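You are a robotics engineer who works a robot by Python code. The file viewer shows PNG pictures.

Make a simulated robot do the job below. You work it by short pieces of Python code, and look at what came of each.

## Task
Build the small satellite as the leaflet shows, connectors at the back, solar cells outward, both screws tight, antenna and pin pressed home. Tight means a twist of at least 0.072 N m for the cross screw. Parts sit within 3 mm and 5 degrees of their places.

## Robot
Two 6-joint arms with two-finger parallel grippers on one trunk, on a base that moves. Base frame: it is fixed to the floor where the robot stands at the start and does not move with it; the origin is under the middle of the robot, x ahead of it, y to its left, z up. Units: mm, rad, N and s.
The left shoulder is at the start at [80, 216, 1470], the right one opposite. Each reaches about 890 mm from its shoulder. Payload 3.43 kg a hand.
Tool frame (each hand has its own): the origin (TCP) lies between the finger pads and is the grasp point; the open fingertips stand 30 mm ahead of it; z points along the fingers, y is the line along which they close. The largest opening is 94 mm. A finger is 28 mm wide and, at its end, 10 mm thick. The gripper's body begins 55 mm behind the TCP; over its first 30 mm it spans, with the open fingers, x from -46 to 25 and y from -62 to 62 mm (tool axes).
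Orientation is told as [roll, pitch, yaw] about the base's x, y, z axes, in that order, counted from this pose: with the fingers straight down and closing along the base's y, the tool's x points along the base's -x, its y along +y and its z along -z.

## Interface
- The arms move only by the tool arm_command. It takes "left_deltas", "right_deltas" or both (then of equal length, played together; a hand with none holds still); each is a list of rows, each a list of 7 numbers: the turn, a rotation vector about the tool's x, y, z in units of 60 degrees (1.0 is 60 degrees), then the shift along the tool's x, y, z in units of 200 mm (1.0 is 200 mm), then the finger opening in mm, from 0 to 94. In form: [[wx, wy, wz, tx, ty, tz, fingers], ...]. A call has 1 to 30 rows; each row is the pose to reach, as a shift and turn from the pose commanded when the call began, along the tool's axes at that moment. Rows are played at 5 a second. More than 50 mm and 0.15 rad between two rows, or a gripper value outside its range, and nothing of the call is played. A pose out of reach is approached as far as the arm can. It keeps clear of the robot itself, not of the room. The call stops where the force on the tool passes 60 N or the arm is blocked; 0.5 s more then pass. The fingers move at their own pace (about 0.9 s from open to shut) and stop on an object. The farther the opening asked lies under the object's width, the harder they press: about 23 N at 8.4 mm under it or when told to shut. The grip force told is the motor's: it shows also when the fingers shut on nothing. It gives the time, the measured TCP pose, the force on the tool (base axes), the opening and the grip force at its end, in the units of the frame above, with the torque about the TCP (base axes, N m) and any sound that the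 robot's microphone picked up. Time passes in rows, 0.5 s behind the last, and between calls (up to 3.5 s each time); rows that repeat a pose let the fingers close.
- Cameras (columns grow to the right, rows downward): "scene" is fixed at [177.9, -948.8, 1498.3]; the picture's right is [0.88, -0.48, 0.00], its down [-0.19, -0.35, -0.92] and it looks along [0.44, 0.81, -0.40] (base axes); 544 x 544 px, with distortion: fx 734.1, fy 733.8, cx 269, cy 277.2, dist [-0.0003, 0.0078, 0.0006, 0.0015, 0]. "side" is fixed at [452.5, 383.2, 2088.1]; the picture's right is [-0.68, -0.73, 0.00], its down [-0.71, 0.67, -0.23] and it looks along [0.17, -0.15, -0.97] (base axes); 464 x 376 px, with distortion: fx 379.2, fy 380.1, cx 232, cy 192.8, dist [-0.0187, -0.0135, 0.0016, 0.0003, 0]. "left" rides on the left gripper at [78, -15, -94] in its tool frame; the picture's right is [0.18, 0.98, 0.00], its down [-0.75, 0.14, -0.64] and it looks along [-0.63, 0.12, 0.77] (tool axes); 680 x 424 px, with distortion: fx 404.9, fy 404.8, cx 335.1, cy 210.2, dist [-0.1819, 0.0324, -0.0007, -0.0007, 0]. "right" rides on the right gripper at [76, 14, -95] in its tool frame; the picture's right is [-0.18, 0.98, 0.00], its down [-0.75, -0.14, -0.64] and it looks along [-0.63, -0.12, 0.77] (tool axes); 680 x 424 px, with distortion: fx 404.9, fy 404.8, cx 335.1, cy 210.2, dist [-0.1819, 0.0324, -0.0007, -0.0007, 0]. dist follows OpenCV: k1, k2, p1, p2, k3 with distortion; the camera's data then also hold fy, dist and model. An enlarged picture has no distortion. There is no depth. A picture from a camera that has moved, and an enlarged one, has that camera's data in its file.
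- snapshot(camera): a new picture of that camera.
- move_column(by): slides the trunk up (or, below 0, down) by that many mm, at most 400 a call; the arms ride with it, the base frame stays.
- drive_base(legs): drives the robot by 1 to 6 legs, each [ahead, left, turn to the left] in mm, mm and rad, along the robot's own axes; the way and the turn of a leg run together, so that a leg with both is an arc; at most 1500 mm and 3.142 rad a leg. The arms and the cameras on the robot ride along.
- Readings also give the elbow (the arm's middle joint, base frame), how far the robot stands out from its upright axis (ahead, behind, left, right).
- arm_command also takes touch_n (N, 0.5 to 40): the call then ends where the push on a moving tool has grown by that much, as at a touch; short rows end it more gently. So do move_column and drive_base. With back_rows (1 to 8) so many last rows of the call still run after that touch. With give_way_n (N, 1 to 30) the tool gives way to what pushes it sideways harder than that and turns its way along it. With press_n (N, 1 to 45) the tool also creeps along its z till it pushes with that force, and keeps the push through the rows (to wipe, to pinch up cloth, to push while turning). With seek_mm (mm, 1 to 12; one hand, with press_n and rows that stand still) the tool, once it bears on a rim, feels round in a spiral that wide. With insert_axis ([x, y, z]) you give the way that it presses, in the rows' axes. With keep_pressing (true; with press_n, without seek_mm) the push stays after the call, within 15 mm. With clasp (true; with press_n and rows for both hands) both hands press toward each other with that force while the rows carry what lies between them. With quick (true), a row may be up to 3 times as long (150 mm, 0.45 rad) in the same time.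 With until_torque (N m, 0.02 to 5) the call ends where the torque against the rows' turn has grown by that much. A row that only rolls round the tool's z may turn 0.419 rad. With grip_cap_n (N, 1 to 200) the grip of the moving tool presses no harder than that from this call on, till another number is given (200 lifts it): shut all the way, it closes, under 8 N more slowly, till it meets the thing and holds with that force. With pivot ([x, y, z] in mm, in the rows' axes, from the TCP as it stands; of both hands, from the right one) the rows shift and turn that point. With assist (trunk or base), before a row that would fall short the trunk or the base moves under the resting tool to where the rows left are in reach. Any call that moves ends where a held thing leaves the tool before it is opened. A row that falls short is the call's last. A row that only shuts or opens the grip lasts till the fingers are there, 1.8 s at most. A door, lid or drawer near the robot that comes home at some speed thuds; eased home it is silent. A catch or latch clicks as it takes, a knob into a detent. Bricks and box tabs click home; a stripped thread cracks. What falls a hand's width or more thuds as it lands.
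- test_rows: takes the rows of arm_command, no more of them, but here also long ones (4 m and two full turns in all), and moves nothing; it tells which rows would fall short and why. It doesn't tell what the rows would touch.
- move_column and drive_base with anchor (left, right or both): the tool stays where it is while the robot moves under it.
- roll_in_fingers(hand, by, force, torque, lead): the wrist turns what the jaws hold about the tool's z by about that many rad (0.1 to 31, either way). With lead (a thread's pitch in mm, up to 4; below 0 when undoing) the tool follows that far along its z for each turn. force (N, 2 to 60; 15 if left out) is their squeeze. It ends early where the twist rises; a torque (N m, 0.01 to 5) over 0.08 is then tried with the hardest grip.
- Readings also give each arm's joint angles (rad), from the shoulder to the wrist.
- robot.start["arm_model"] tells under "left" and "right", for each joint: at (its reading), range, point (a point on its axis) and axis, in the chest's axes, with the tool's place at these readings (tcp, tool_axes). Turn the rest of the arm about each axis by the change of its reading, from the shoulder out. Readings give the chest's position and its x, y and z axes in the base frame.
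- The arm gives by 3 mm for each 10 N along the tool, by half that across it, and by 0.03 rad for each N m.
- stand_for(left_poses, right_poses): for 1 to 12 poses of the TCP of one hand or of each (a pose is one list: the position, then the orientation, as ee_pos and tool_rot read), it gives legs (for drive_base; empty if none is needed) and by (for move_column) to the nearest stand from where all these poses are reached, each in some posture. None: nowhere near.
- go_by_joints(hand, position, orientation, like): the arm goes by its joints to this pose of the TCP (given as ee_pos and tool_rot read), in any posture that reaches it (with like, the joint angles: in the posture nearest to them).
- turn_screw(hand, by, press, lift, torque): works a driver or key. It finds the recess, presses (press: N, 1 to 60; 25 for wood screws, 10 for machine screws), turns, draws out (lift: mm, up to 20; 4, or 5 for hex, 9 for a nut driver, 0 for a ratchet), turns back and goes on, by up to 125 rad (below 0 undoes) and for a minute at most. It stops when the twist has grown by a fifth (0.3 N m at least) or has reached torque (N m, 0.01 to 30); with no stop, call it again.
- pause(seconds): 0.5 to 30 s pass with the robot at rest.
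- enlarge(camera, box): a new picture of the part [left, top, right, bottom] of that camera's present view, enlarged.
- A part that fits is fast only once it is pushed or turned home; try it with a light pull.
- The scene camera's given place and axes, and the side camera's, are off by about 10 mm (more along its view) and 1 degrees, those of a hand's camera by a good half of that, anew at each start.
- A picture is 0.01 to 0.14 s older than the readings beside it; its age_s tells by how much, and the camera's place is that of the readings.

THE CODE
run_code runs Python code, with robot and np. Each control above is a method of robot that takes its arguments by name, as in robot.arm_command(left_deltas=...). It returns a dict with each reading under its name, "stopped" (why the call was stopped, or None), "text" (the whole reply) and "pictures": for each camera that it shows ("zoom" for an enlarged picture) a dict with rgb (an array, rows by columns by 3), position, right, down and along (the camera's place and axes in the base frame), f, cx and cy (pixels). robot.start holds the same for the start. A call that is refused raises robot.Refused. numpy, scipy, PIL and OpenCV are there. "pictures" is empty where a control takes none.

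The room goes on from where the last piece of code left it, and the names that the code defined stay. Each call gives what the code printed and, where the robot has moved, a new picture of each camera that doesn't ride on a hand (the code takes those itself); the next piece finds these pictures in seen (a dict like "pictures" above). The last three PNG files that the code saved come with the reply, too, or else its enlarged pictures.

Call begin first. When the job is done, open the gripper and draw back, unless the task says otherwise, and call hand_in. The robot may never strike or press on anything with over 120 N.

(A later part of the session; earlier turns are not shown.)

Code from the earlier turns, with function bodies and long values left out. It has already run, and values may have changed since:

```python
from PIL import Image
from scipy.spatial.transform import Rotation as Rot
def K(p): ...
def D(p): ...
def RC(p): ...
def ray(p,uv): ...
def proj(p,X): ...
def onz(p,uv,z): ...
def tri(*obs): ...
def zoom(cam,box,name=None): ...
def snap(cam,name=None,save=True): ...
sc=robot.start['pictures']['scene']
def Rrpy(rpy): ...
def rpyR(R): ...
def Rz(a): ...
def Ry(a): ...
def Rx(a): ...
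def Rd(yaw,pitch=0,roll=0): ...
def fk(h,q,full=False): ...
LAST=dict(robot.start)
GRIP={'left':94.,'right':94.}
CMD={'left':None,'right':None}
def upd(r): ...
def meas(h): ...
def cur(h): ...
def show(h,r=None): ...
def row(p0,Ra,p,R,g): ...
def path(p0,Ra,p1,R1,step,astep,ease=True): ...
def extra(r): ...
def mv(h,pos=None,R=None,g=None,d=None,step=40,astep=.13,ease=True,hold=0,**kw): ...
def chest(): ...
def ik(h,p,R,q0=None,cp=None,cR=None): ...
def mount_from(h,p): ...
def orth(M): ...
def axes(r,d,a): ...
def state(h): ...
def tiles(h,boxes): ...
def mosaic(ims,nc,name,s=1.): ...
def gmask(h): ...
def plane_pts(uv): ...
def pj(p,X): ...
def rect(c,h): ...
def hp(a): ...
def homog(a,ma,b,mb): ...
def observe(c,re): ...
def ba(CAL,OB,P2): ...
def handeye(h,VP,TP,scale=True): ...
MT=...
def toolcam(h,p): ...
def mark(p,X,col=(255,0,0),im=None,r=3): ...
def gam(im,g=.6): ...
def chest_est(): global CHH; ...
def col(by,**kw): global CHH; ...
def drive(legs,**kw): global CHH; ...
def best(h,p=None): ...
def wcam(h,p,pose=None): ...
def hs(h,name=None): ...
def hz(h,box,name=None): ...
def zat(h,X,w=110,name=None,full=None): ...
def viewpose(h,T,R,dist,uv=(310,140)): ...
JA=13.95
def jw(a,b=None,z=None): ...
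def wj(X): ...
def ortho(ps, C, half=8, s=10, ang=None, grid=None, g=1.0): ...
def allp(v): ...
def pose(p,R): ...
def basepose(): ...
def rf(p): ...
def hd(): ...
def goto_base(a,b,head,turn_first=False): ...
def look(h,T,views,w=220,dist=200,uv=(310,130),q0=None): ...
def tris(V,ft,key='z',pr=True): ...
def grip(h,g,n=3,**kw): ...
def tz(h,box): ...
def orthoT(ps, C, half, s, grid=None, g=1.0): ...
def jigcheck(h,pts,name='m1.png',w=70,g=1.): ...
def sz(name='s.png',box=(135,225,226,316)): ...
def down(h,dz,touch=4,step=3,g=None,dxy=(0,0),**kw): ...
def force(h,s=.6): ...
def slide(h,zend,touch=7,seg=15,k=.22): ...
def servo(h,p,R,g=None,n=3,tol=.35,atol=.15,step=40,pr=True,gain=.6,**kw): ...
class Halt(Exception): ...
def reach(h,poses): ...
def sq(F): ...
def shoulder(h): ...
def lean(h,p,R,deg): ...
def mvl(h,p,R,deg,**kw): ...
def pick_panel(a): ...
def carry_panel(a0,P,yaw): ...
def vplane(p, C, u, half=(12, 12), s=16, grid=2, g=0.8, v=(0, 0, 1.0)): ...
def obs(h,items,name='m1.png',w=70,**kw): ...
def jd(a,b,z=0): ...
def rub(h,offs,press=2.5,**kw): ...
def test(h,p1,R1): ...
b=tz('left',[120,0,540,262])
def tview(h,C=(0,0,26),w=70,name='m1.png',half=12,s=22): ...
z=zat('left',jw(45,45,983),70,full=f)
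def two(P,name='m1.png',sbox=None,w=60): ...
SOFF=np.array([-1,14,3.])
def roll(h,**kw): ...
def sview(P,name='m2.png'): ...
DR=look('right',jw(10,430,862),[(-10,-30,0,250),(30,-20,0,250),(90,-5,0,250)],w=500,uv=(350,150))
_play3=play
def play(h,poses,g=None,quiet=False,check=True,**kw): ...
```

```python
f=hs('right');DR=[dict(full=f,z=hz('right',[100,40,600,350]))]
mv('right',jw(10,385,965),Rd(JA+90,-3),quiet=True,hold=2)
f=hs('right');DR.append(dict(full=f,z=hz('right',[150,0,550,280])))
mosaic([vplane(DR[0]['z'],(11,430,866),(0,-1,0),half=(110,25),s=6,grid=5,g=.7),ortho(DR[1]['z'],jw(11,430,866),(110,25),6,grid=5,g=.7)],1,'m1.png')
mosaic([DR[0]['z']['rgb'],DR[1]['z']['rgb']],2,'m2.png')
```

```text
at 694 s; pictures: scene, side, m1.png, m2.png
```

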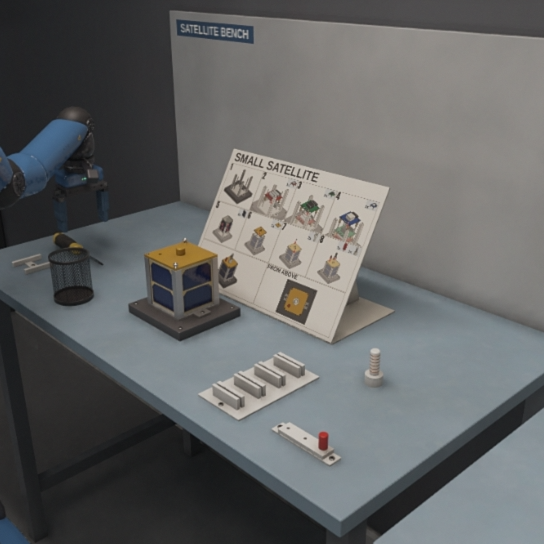

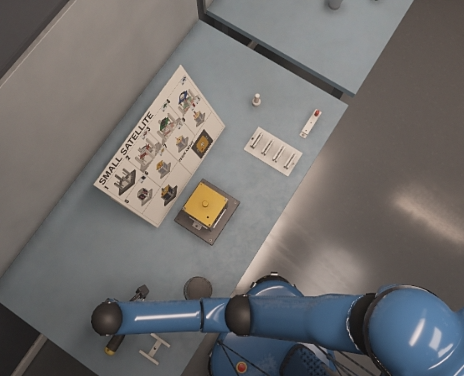

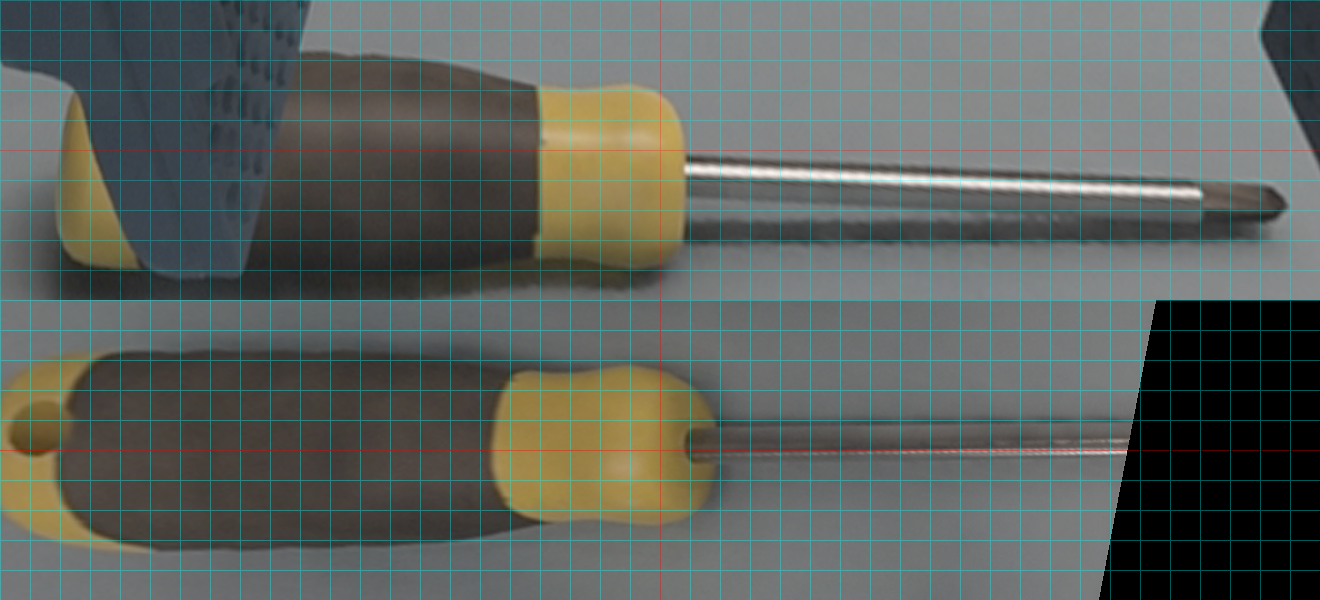

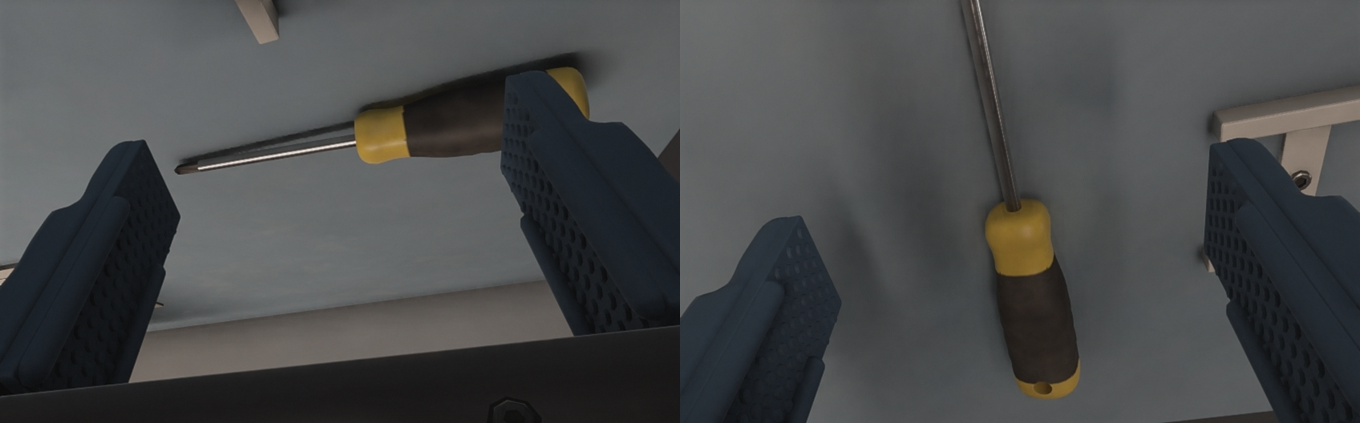

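```python
dD=jd(.012,-1,-.053);dD/=np.linalg.norm(dD)
G0=jw(11.55,447,862.4)
def frame_xz(x,z):
    x=np.array(x,float);x/=np.linalg.norm(x);z=np.array(z,float)-x*(x@np.array(z,float));z/=np.linalg.norm(z);return np.c_[x,np.cross(z,x),z]
RP=frame_xz(dD,[0,0,-1]);PPK=G0-20.5*RP[:,2]
mv('right',PPK+[0,0,45],RP,g=50,quiet=True)
servo('right',PPK,RP,step=10,touch_n=5)
PICK=best('right')
b0=tz('right',[150,0,550,330])
grip('right',0,n=5)
b1=tz('right',[150,0,550,330])
mv('right',d=(0,0,40),step=10,hold=2)
b2=tz('right',[150,0,550,330])
mosaic([orthoT(b,(-20,0,20.5),(30,75),4,grid=5,g=.7) for b in(b0,b1,b2)],3,'m1.png')
s=sz(box=(30,190,130,290))
```

```text
servo 3 jig [ 11.53 445.58 883.58] err [ 0.03  0.34 -0.71] rot err [ 0.2   0.27 -0.43] F [-0.3, 0.4, -0.2]
grip 28.0 23.2 F [0.0, -0.7, -1.2] T [-0.03, -0.01, 0.03] None []
right pos [570.4, 708.0, 923.3] rpy° [ -0.17  -2.75 105.14] F [-0.8, -0.1, -1.4] T [0.03, 0.01, -0.01] w 28.0 g 22.9 q [-0.684, 0.705, 0.0, 0.86, 0.037, -1.536, -0.915] | stop: None
["right joints allow a turn about the tool's z of: [3.84, -2.094]"]
at 703 s; pictures: scene, side, m1.png, s.png
```

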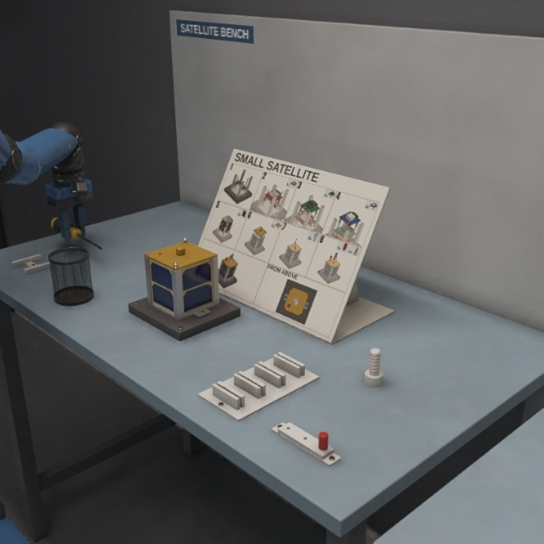

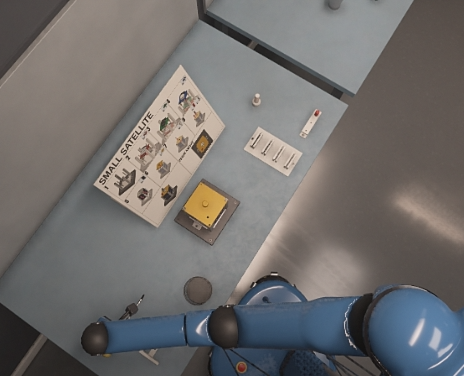

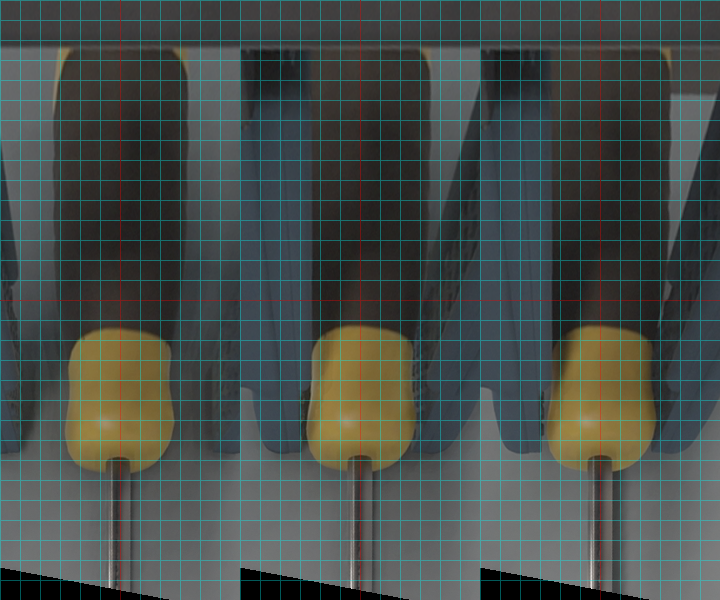

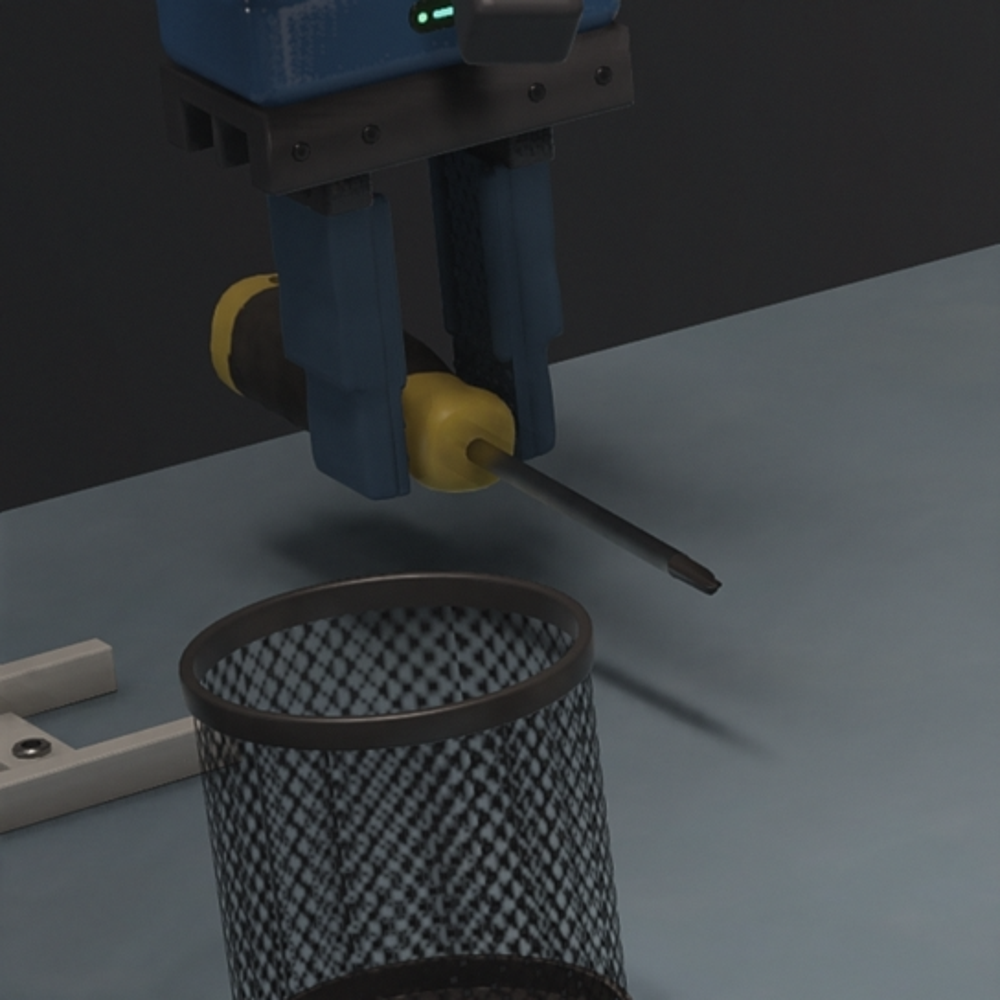

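```python
mv('right',d=(0,0,20),quiet=True)
col(85)
def hand_poses(G,tilt,az,tw=0):
    d=Rz(np.radians(JA+az))@np.array([0,-np.cos(np.radians(tilt)),-np.sin(np.radians(tilt))])
    Rr=Rot.from_rotvec(d*np.radians(tw)).as_matrix()@frame_xz(d,[0,0,-1]);Rl=np.c_[np.cross(Rr[:,2],d),Rr[:,2],d]
    return (G-20.5*Rr[:,2],Rr),(G-49*d,Rl)
for G in [(0,380,1040),(30,400,1040),(0,400,1080)]:
  for tilt,az,tw in [(30,0,0),(45,0,0),(40,20,0),(40,20,-20),(40,20,20),(55,20,0)]:
    (pr,Rr),(pl,Rl)=hand_poses(jw(G),tilt,az,tw)
    print(G,tilt,az,tw,'R',*ik('right',pr,Rr),'L',*ik('left',pl,Rl),ik('left',pl-90*Rl[:,2],Rl)[1])
```

```text
chest [92.0, 429.1, 1503.4] None []
(0, 380, 1040) 30 0 0 R [-0.43  0.38  0.    1.48  0.48 -1.62 -1.07] 0.0 L [ 0.23  0.26  0.    1.44  1.06 -1.82  0.  ] 0.0 1.8
(0, 380, 1040) 45 0 0 R [-0.33  0.32  0.    1.46  0.74 -1.49 -1.19] 0.0 L [ 0.14  0.26  0.    1.61  0.82 -1.87  0.12] 0.0 15.1
(0, 380, 1040) 40 20 0 R [-0.35  0.48  0.    1.24  0.7  -1.7  -1.48] 0.0 L [ 0.17  0.07  0.    1.8   0.85 -1.62  0.35] 0.0 0.0
(0, 380, 1040) 40 20 -20 R [-0.36  0.81  0.    0.63  0.67 -1.81 -1.65] 0.0 L [ 0.17  0.07  0.    1.8   0.85 -1.62  0.7 ] 0.0 0.0
(0, 380, 1040) 40 20 20 R [-0.36  0.25  0.    1.56  0.66 -1.41 -1.41] 0.0 L [ 0.17  0.07  0.    1.8   0.85 -1.62 -0.  ] 0.0 0.0
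(0, 380, 1040) 55 20 0 R [-0.27  0.5   0.    1.09  0.96 -1.65 -1.61] 0.0 L [ 0.05  0.13  0.    1.87  0.59 -1.75  0.49] 0.0 0.6
(30, 400, 1040) 30 0 0 R [-0.44  0.48  0.    1.31  0.47 -1.56 -1.09] 0.0 L [ 0.25  0.36  0.    1.29  1.05 -1.82 -0.05] 0.0 0.0
(30, 400, 1040) 45 0 0 R [-0.35  0.42  0.    1.3   0.74 -1.44 -1.22] 0.0 L [ 0.17  0.35  0.    1.48  0.82 -1.86  0.07] 0.0 12.1
(30, 400, 1040) 40 20 0 R [-0.36  0.61  0.    1.04  0.7  -1.62 -1.52] 0.0 L [ 0.21  0.16  0.    1.69  0.86 -1.64  0.31] 0.0 0.0
(30, 400, 1040) 40 20 -20 R [-0.38  1.02  0.    0.22  0.66 -1.61 -1.77] 12.1 L [ 0.21  0.16  0.    1.69  0.86 -1.64  0.66] 0.0 0.0
(30, 400, 1040) 40 20 20 R [-0.38  0.35  0.    1.41  0.65 -1.36 -1.42] 0.0 L [ 0.21  0.16  0.    1.69  0.86 -1.64 -0.04] 0.0 0.0
(30, 400, 1040) 55 20 0 R [-0.29  0.63  0.    0.85  0.96 -1.58 -1.68] 0.0 L [ 0.09  0.22  0.    1.76  0.6  -1.75  0.45] 0.0 0.0
(0, 400, 1080) 30 0 0 R [-0.46  0.43  0.    1.53  0.47 -1.7  -0.99] 0.0 L [ 0.27  0.28  0.    1.53  1.1  -1.92  0.09] 0.0 19.6
(0, 400, 1080) 45 0 0 R [-0.37  0.35  0.    1.53  0.72 -1.55 -1.09] 0.0 L [ 0.18  0.29  0.    1.69  0.86 -1.98  0.18] 0.0 34.7
(0, 400, 1080) 40 20 0 R [-0.38  0.52  0.    1.31  0.71 -1.75 -1.38] 0.0 L [ 0.22  0.11  0.    1.88  0.88 -1.74  0.41] 0.0 0.0
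(0, 400, 1080) 40 20 -20 R [-0.39  0.81  0.    0.76  0.71 -1.89 -1.54] 0.0 L [ 0.22  0.11  0.    1.88  0.88 -1.74  0.76] 0.0 0.0
(0, 400, 1080) 40 20 20 R [-0.41  0.29  0.    1.63  0.63 -1.47 -1.31] 0.0 L [ 0.22  0.11  0.    1.88  0.88 -1.74  0.06] 0.0 0.0
(0, 400, 1080) 55 20 0 R [-0.31  0.51  0.    1.19  0.97 -1.69 -1.49] 0.0 L [ 0.1   0.18  0.    1.94  0.62 -1.88  0.53] 0.0 21.8
at 705 s; pictures: scene, side
```

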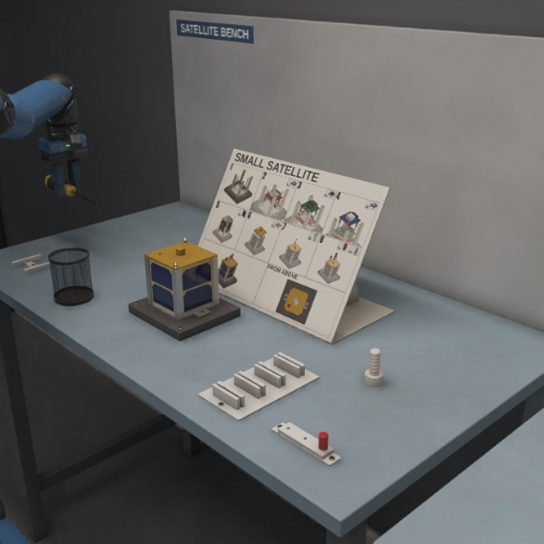

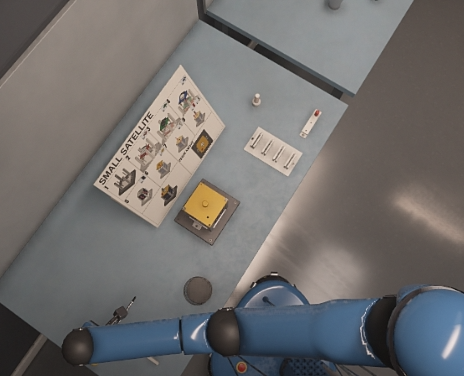

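```python
(prH,RrH),(plH,RlH)=hand_poses(jw(30,400,1040),40,20,10)
mv('right',prH,RrH,quiet=True,step=25,astep=.08,hold=1)
def left_from_right():
    p,R=best('right');G=p+20.8*R[:,2];d=R[:,0]
    return G-49*d,np.c_[np.cross(R[:,2],d),R[:,2],d]
pl,Rl=left_from_right()
mv('left',pl-150*Rl[:,2]+jd(0,40,-30),Rl,quiet=True)
mv('left',pl-95*Rl[:,2],Rl,quiet=True,hold=1)
f=hs('left','f');z=hz('left',[180,0,480,230])
pr_,Rr_=best('right');ax=np.array([pr_+20.8*Rr_[:,2]+Rr_[:,0]*t for t in(-83,-60,-40,-20,0,21,60,100,122)])
Image.fromarray(mark(z,ax,im=gam(z['rgb'],.7))).save('z.png')
b=tz('right',[150,0,550,330]);mosaic([orthoT(b,(-20,0,20.5),(30,75),4,grid=5,g=.7)],1,'m1.png')
```

```text
Traceback (most recent call last):
  File "code98", line 8, in <module>
    mv('left',pl-150*Rl[:,2]+jd(0,40,-30),Rl,quiet=True)
    ~~^^^^^^^^^^^^^^^^^^^^^^^^^^^^^^^^^^^^^^^^^^^^^^^^^^
  File "code9", line 48, in mv
    return play(h,ps,g,**kw)
  File "code94", line 9, in play
    if 'fall short' in t: raise Halt('test: '+t)
                          ^^^^^^^^^^^^^^^^^^^^^^
Halt: test: left hand would fall short: row 8, 9, 10, 11 (row 8: joint 5 at its end (1 is at the shoulder); short by 24.0 mm and 0.122 rad; no clear posture reaches the last pose from here; it does with the base 71.0 mm ahead and 71.0 to the left; it does with the tool turned by [-0.227, -0.122, -0.035] rad about the base axes; with assist the robot looks for a place from which the rows are in reach)
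at 708 s; pictures: scene, side
```

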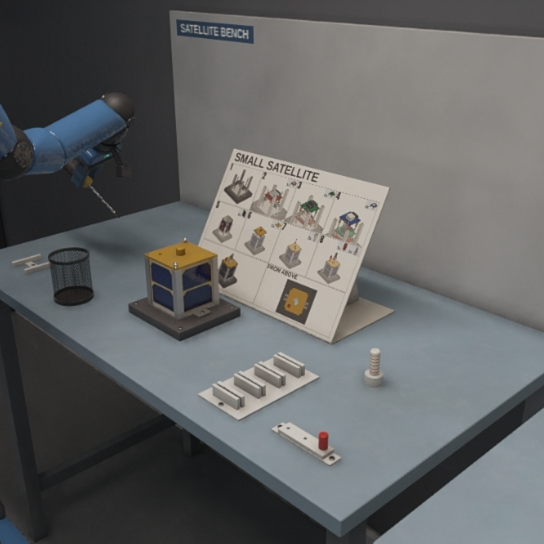

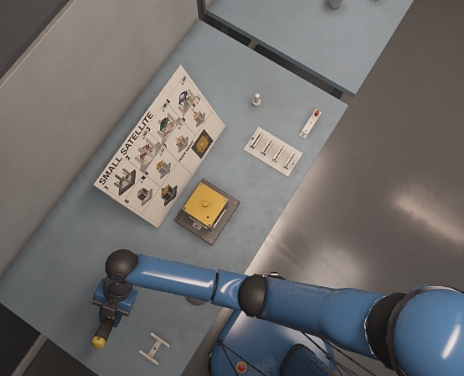

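```python
pl,Rl=left_from_right();print(wj(pl),wj(pl-90*Rl[:,2]),wj(cur('left')[0]))
mv('left',jw(-30,600,1080),Rd(JA+10,-30,-25),quiet=True)
mv('left',pl-90*Rl[:,2],Rl,quiet=True,hold=1)
f=hs('left','f');z=hz('left',[180,0,480,230])
pr_,Rr_=best('right');ax=np.array([pr_+20.8*Rr_[:,2]+Rr_[:,0]*t for t in(-83,-60,-40,-20,0,21,60,100,122)])
Image.fromarray(mark(z,ax,im=gam(z['rgb'],.7))).save('z.png')
b=tz('right',[150,0,550,330]);mosaic([orthoT(b,(-20,0,20.5),(30,75),4,grid=5,g=.7)],1,'m1.png')
```

```text
[  17.24  437.26 1071.77] [  -6.13  502.06 1129.69] [-115.14  764.61 1123.78]
at 712 s; pictures: scene, side, f.png, z.png, m1.png
```

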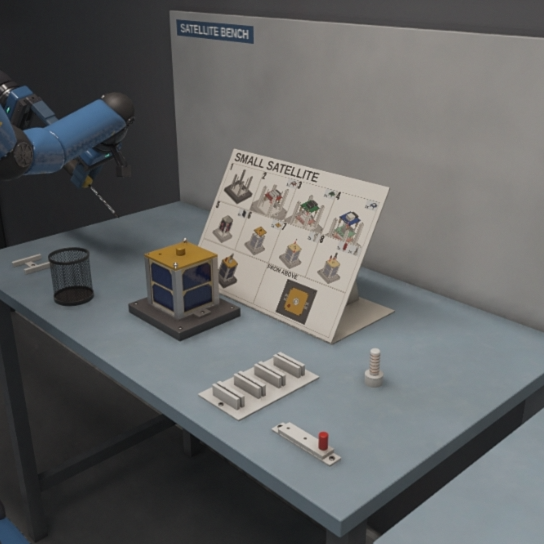

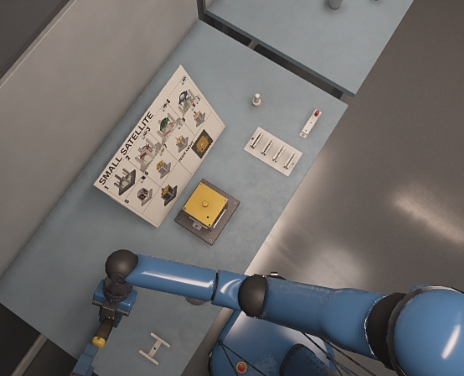

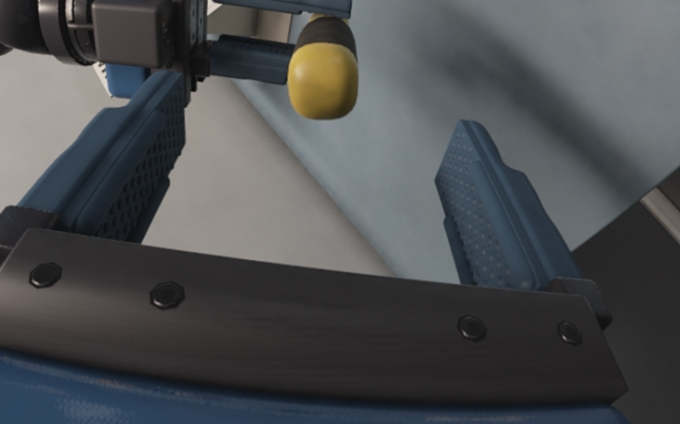

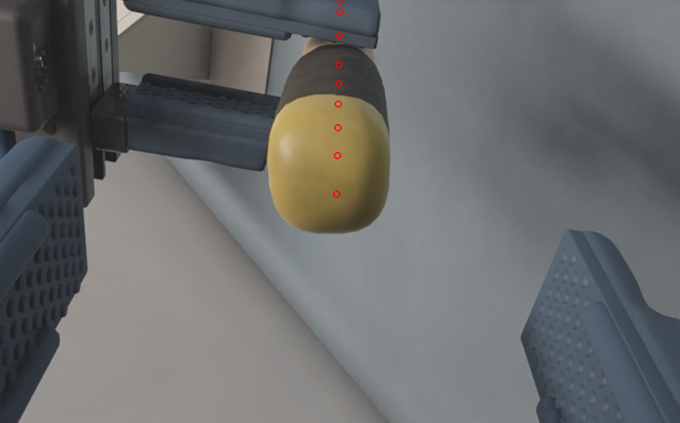

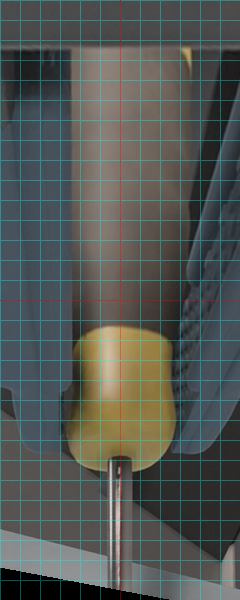

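```python
def left_from_right():
    p,R=best('right');G=p+20.3*R[:,2];d=R@np.array([1,0,.018]);d/=np.linalg.norm(d);x=np.cross(R[:,2],d);x/=np.linalg.norm(x)
    return G-49*d,np.c_[x,np.cross(d,x),d]
pl,Rl=left_from_right()
mv('left',pl-75*Rl[:,2],Rl,g=50,quiet=True,hold=3)
r=mv('left',pl-25*Rl[:,2],Rl,quiet=True,step=8,touch_n=4);print(r['stopped'],extra(r))
servo('left',pl,Rl,step=6,touch_n=4,n=4)
f=hs('left','f')
b=tz('left',[200,0,460,290])
mosaic([orthoT(b,(0,0,0),(30,45),5,grid=5,g=.7),gam(b['rgb'],.7),gam(snap('right',save=False)['rgb'],.7)],3,'m1.png')
```

```text
None ["left joints allow a turn about the tool's z of: [3.142, -2.793]"]
servo 4 jig [  16.63  435.36 1073.73] err [ 0.64  1.12 -0.99] rot err [0.06 0.16 0.23] F [0.3, 0.3, 1.3]
at 720 s; pictures: scene, side, f.png
```

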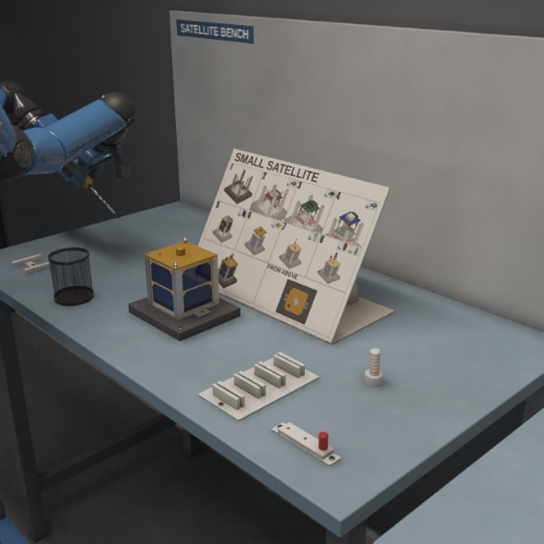

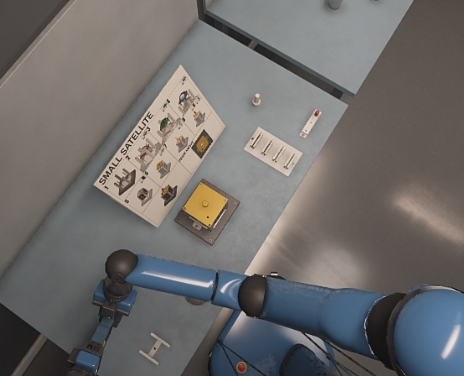

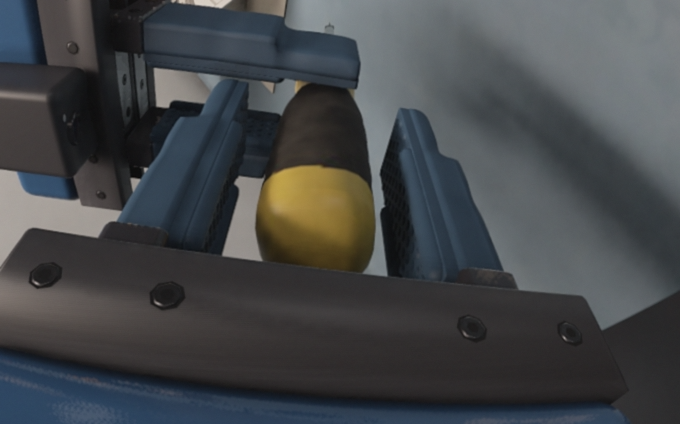

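```python
def tipview(name='tip.png',zt=171):
    b=tz('left',[295,0,365,44]);im=gam(b['rgb'],.7)
    for x in(-4,-2,0,2,4):
        for y in(-4,-2,0,2,4): im=mark(b,[(x,y,zt)],im=im,r=2,col=(255,0,0) if x==y==0 else (0,255,255))
    Image.fromarray(im).save(name);return b
bt=tipview()
Image.fromarray(orthoT(b,(0,0,0),(30,45),8,grid=5,g=.7)).save('h.png')
```

```text
at 720 s; pictures: tip.png, h.png
```

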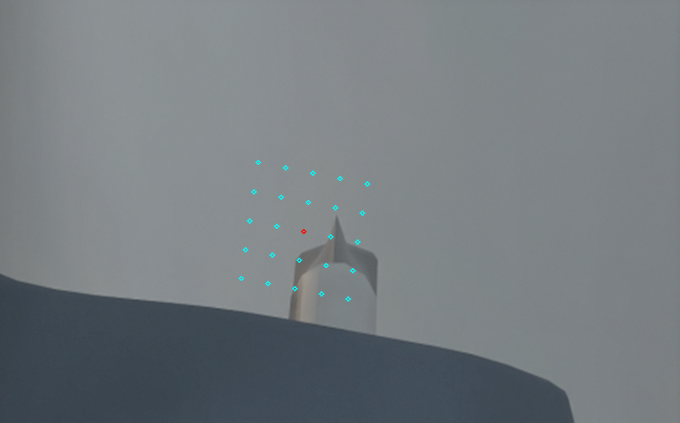

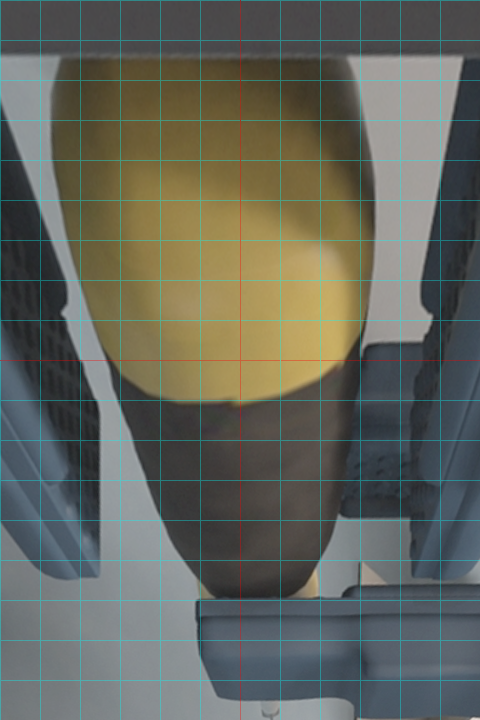

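```python
p,R=cur('left');mv('left',p+1.5*R[:,1],R,quiet=True,hold=1)
grip('left',0,n=5);print(force('left'),LAST['right_mean force'])
assert 26<LAST['left_grip_width']<35 and LAST['left_grasp_force']>18
pL,RL=best('left');pR,RR=best('right');REL=(RL.T@(pR-pL),RL.T@RR)
grip('right',50,n=4)
p,R=cur('right');mv('right',p-60*R[:,2],R,quiet=True,step=12)
bt=tipview();f=hs('left','f');print(force('left'))
```

```text
grip 30.4 22.8 F [0.5, 0.5, 2.3] T [-0.13, 0.19, 0.17] None []
[0.13 1.3  1.99] [-0.19, -1.85, -2.59]
grip 50.3 0.1 F [0.4, -0.4, -0.6] T [-0.01, 0.0, 0.0] None []
[ 0.14  0.08 -0.38]
at 727 s; pictures: scene, side, tip.png, f.png
```

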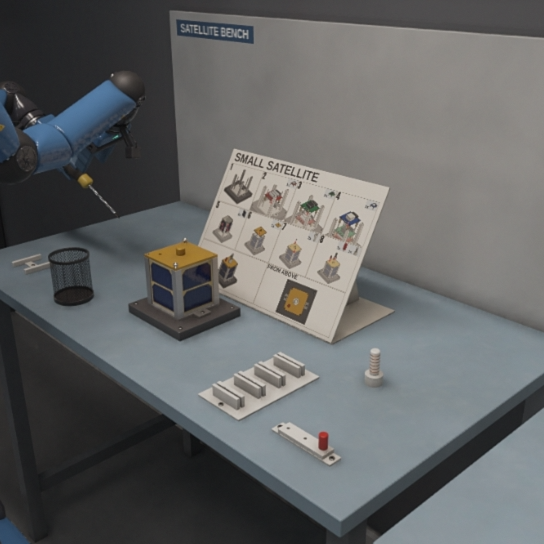

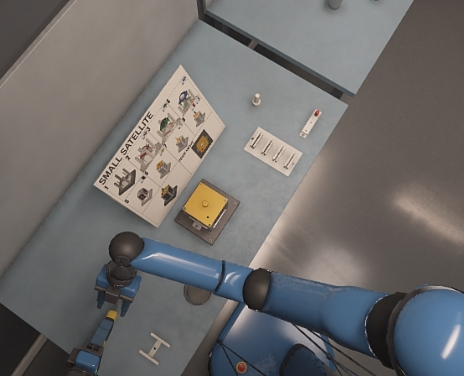

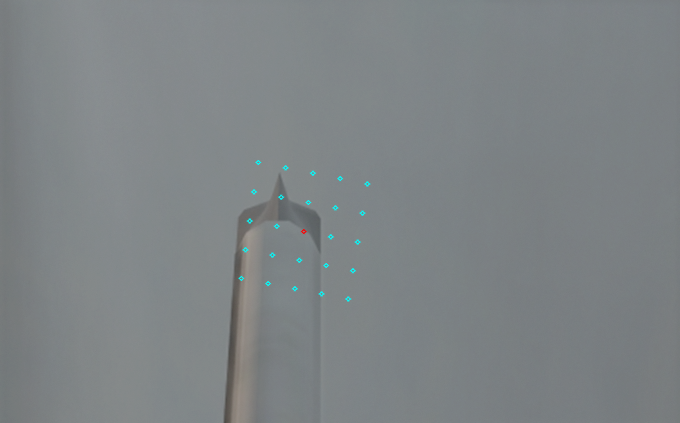

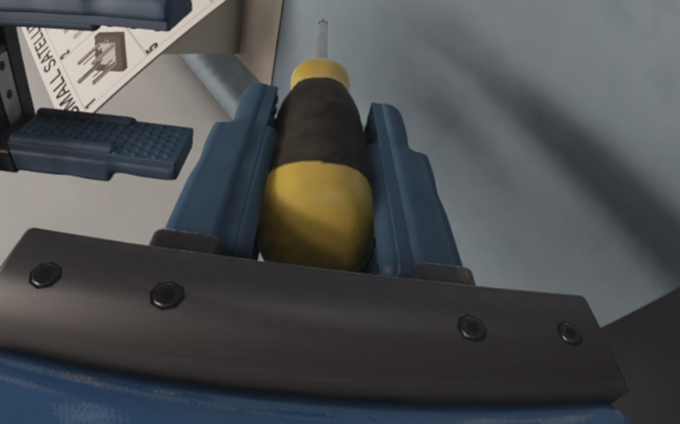

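```python
mvl('right',jw(-30,150,1110),Rd(JA+60),20,g=94,quiet=True)
mvl('right',jw(-60,-120,1100),Rd(JA+30),20,quiet=True)
col(4)
RL0=Rd(JA-45)
mvl('left',jw(120,360,1150),RL0,12,quiet=True,step=25,astep=.08)
goto_base(-520,222,0)
print(wj(best('left')[0]),wj(best('right')[0]),wj(shoulder('left')),wj(shoulder('right')),LAST['trunk travel left (down, up)'])
for P in[(45,45,1163),(-45,-45,1163),(45,45,1175),(0,0,1185),(45,45,1150)]: print(P,*ik('left',jw(P),RL0))
T=jw(0,0,985)
R=Rd(JA+105,-45);p=viewpose('right',T,R,320,(350,150));print(wj(p),wj(p+R@MT['right'][0]),ik('right',p,R),test('right',p,R))
```

```text
chest [92.3, 428.6, 1507.8] None []
base [107.5, 366.8, 0.235] chest [109.3, 358.1, 1506.7] None []
base in jig [-520.41  214.07] -0.464072602988832
[ 120.76  286.72 1151.41] [ -62.42 -193.26 1103.69] [-438.67  429.41 1507.64] [-442.17   -2.56 1505.7 ] [-839.0, 1.0]
(45, 45, 1163) [-0.66  0.89  0.    0.99  0.   -1.88 -0.11] 0.0
(-45, -45, 1163) [-0.87  0.88  0.    1.01  0.   -1.88  0.09] 0.0
(45, 45, 1175) [-0.66  0.9   0.    1.01  0.   -1.91 -0.11] 0.0
(0, 0, 1185) [-0.77  0.89  0.    1.06  0.   -1.95 -0.01] 0.0
(45, 45, 1150) [-0.66  0.88  0.    0.97  0.   -1.85 -0.11] 0.0
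[  40.53 -194.82 1046.49] [  58.16 -305.7  1059.62] (array([ 0.56,  1.  ,  0.  ,  0.22,  0.51, -1.8 , -2.43]), 6.4) right hand would fall short: row 11 (row 11: the arm is stretched; short by 4.0 mm and 0.035 rad; no clear posture reaches the last pose from here; it does with the base 0.0 mm ahead and -200.0 to the left; it does with the tool turned by [0.175, -0.332, -0.367] rad about the base axes; with assist the robot looks for a place from which the rows are in reach)
at 740 s; pictures: scene, side
```

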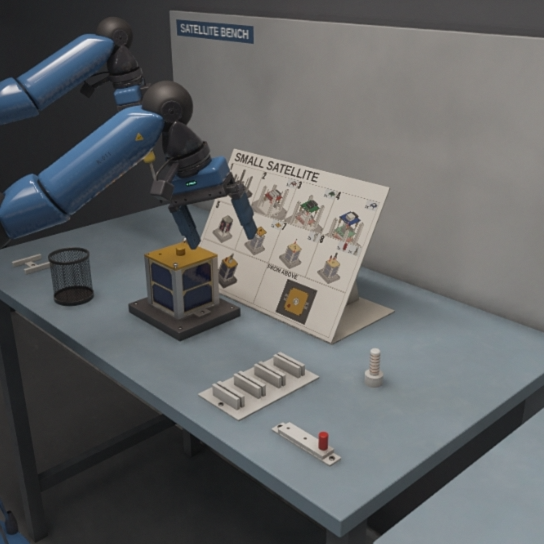

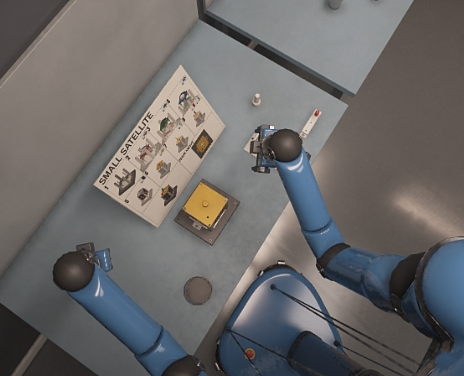

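```python
R=Rd(JA+95,-45);p=viewpose('right',T,R,310,(350,150));mv('right',p,R,quiet=True)
mv('left',jw(150,260,1185),RL0,quiet=True,step=25,astep=.08)
mv('left',jw(45,45,1185),RL0,quiet=True,step=25,hold=2)
bt=tipview()
f=hs('right','f');z=zat('right',jw(45,45,1000),90,full=f);Image.fromarray(gam(z['rgb'][::-1,::-1].copy(),.8)).save('z.png');ZT=[(z,best('left'))]
```

```text
at 748 s; pictures: scene, side, tip.png, f.png, z.png
```

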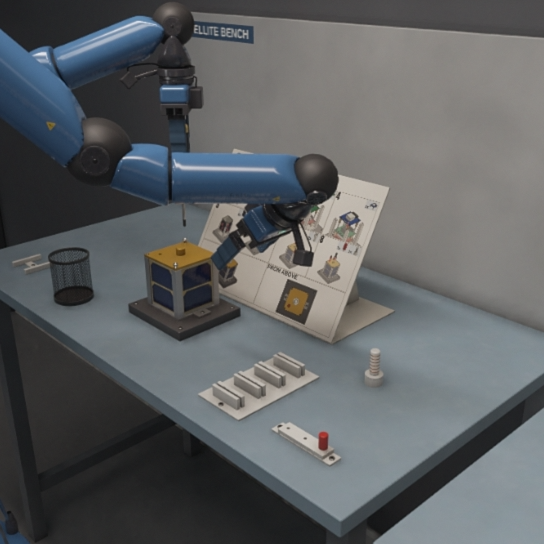

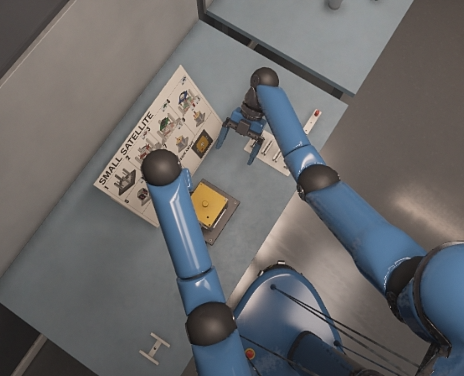

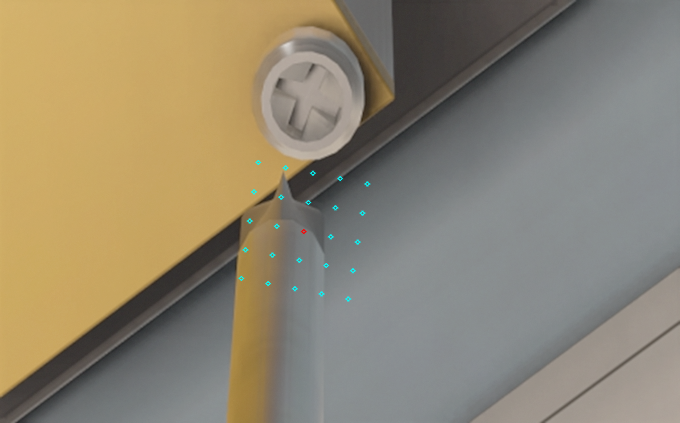

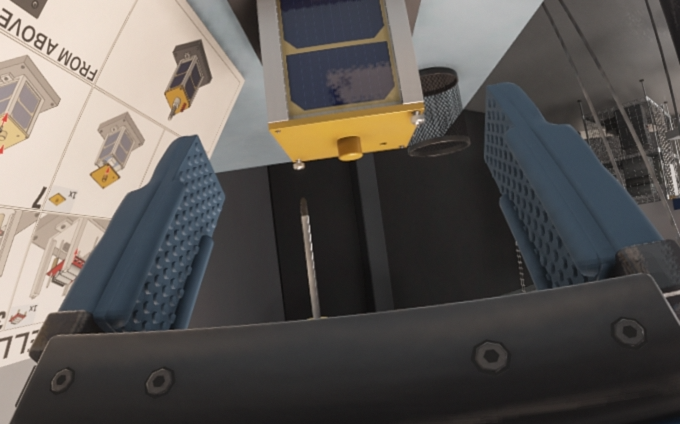

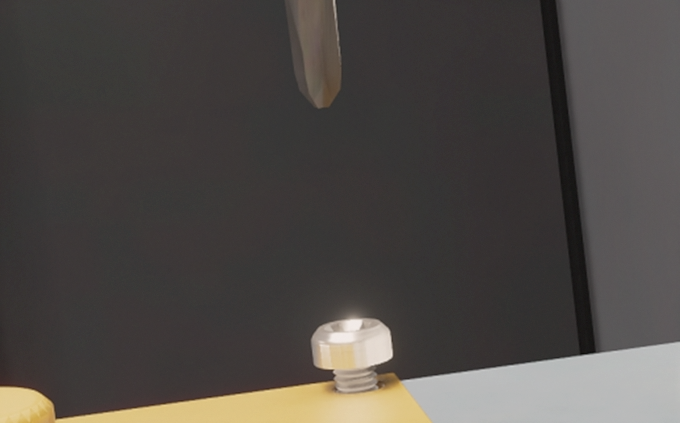

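```python
pL,RL=best('left');btw=wcam('left',bt,(pL,RL))
fl=lambda u:(679-u[0],423-u[1])
Xt,e=tri((btw,(281,197)),(z,fl((323,108))));TIP=RL.T@(Xt-pL);print(wj(Xt),e,TIP)
Xs,e=tri((btw,(305,104)),(z,fl((351,326))));print(wj(Xs),e)
def tipto(P,R=None,**kw):
    R=RL0 if R is None else R
    return servo('left',jw(P)-R@TIP,R,step=8,touch_n=3,**kw)
def twoR(P,name='m1.png',w=55):
    f=hs('right');z=zat('right',jw(P),w,full=f);u=proj(sc,jw(P)+SOFF);s=zoom('scene',[u[0]-15,u[1]-15,u[0]+15,u[1]+15])
    mosaic([gam(z['rgb'][::-1,::-1].copy(),.8),gam(s['rgb'],.6)],2,name)
tipto((45.2,44.8,991.5))
twoR((45,45,987));bt=tipview()
```

```text
[  44.24   41.73 1012.31] [0.26, 0.26] [  1.48  -1.79 172.19]
[ 44.75  43.04 986.77] [0.1, 0.1]
servo 3 jig [  47.19   45.78 1163.71] err [ 0.32 -0.75 -0.02] rot err [-0.05 -0.08 -0.04] F [0.3, -0.5, -0.3]
at 751 s; pictures: scene, side, m1.png, tip.png
```

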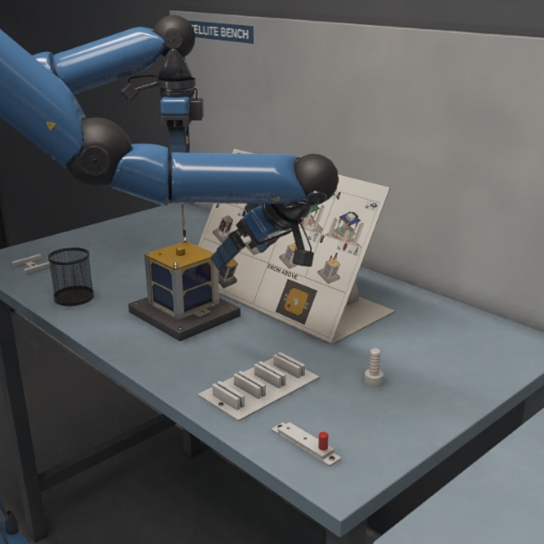

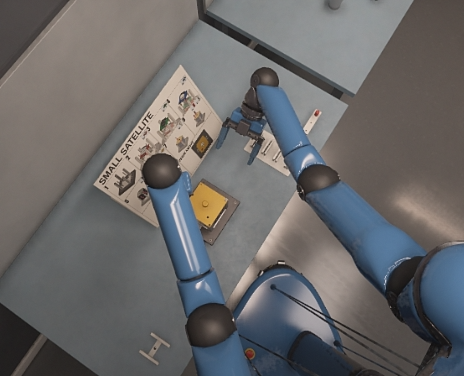

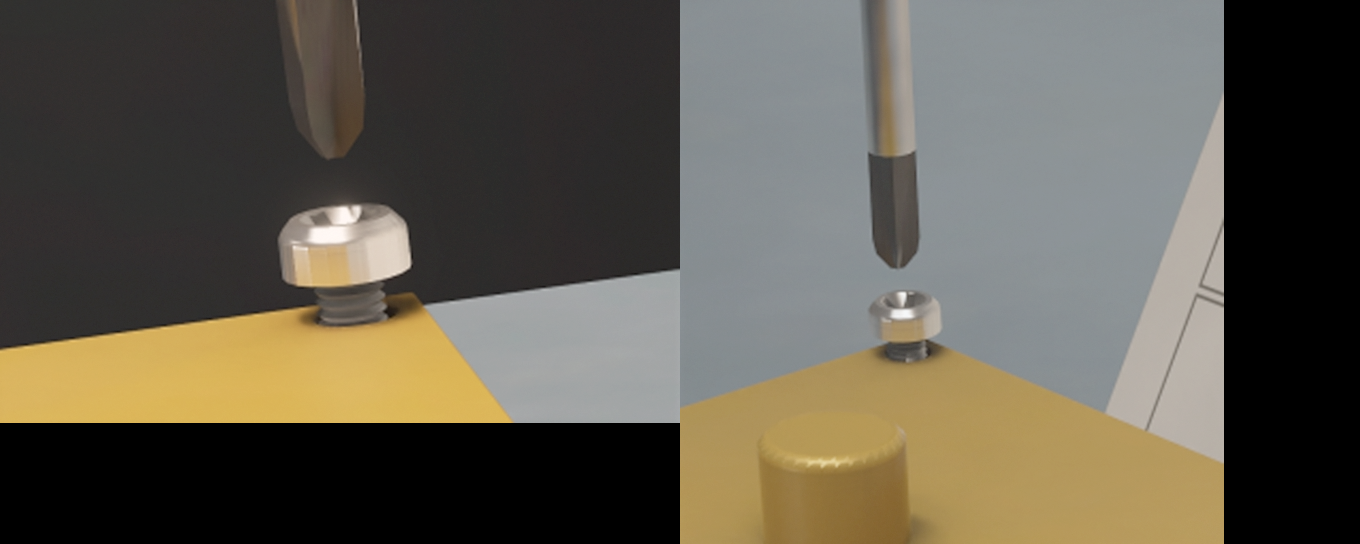

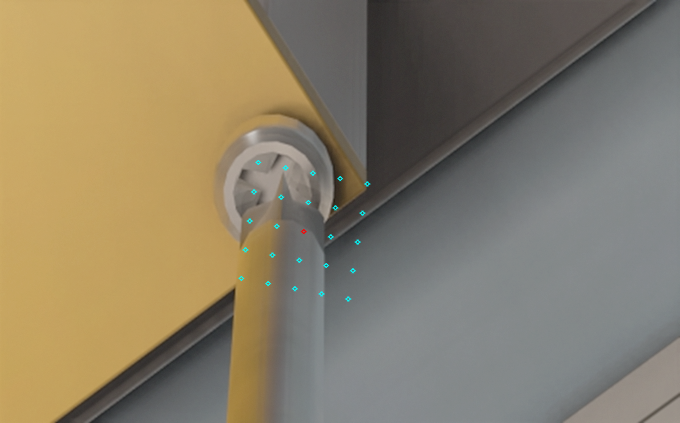

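```python
def screw(**kw):
    r=upd(robot.turn_screw(hand='left',**kw));CMD['left']=None;show('left');p,R=best('left');print('tip',wj(p+R@TIP),extra(r));return r
r=screw(by=14,press=10,lift=4,torque=0.11)
twoR((45,45,985));bt=tipview()
```

```text
left pos [699.6, 330.2, 1154.7] rpy° [  0.11  -0.8  -15.87] F [-0.7, 0.0, -1.4] T [-0.15, 0.0, -0.03] w 30.0 g 23.0 q [-0.672, 0.88, 0.0, 0.981, -0.005, -1.845, 0.159] | stop: None
tip [ 45.46  42.13 982.74] ['turned: 13.963']
at 811 s; pictures: scene, side, m1.png, tip.png
```

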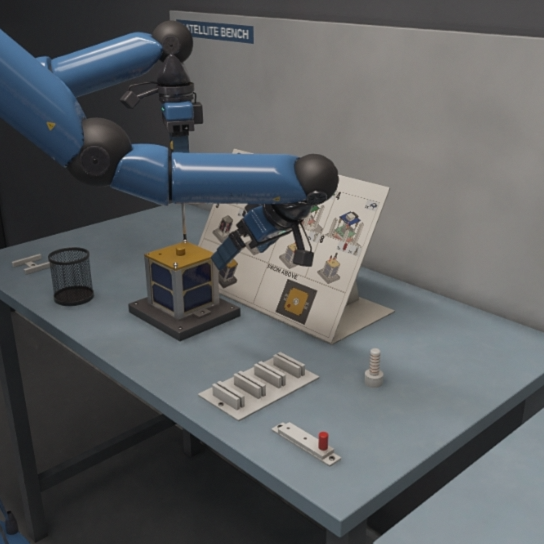

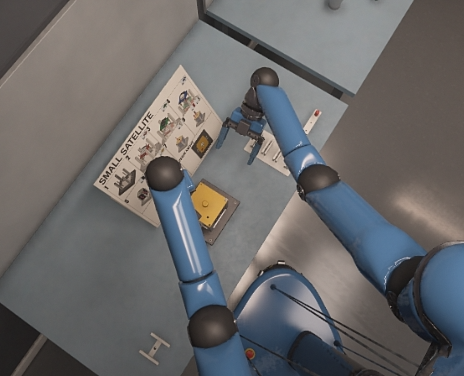

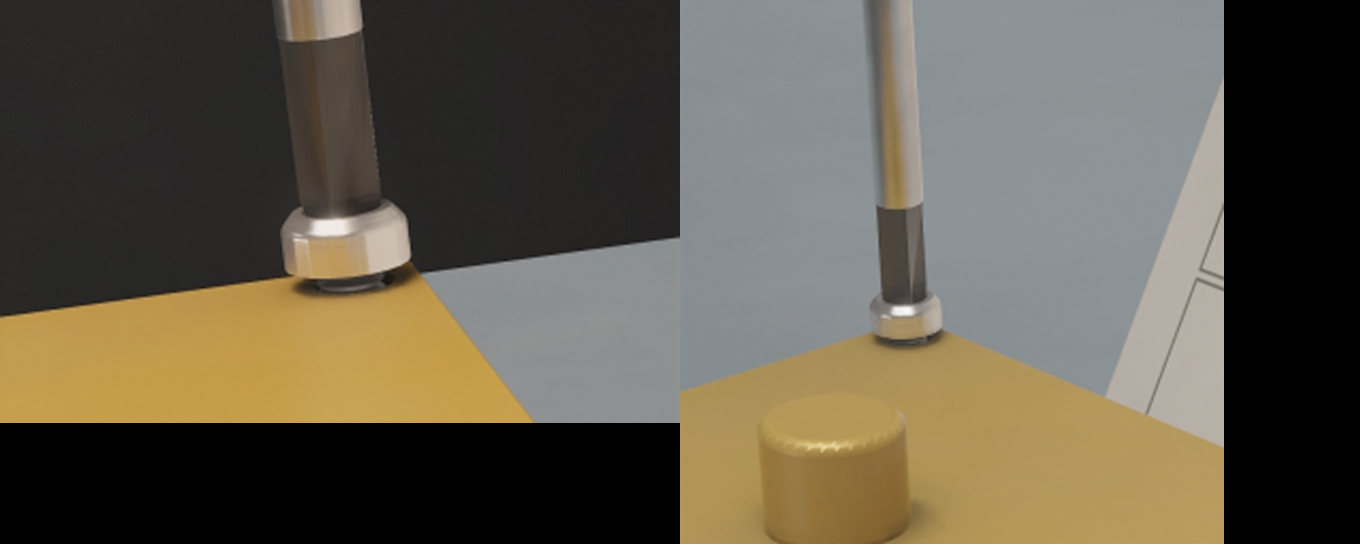

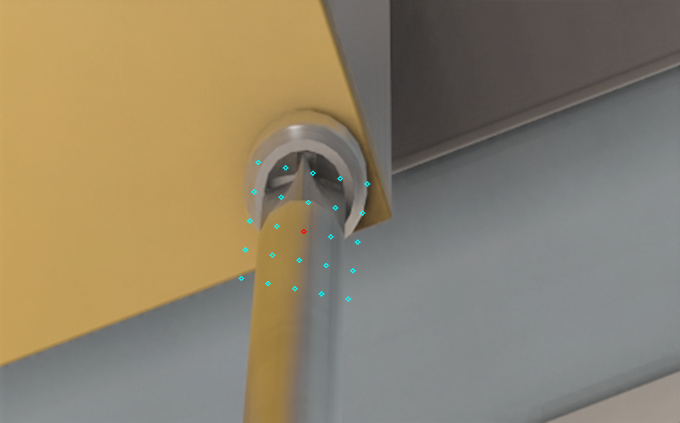

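```python
r=screw(by=20,press=12,lift=4,torque=0.12)
twoR((45,45,984));bt=tipview()
```

```text
left pos [698.6, 329.7, 1153.0] rpy° [   0.     -0.92 -141.23] F [-0.8, 0.7, 0.5] T [0.07, 0.15, 0.01] w 30.0 g 23.3 q [-0.665, 0.894, 0.0, 0.946, 0.014, -1.848, -2.032] | stop: the twist has grown
tip [ 42.4   45.62 980.7 ] ['turned: 13.107', 'stopped: the twist has grown']
at 848 s; pictures: scene, side, m1.png, tip.png
```

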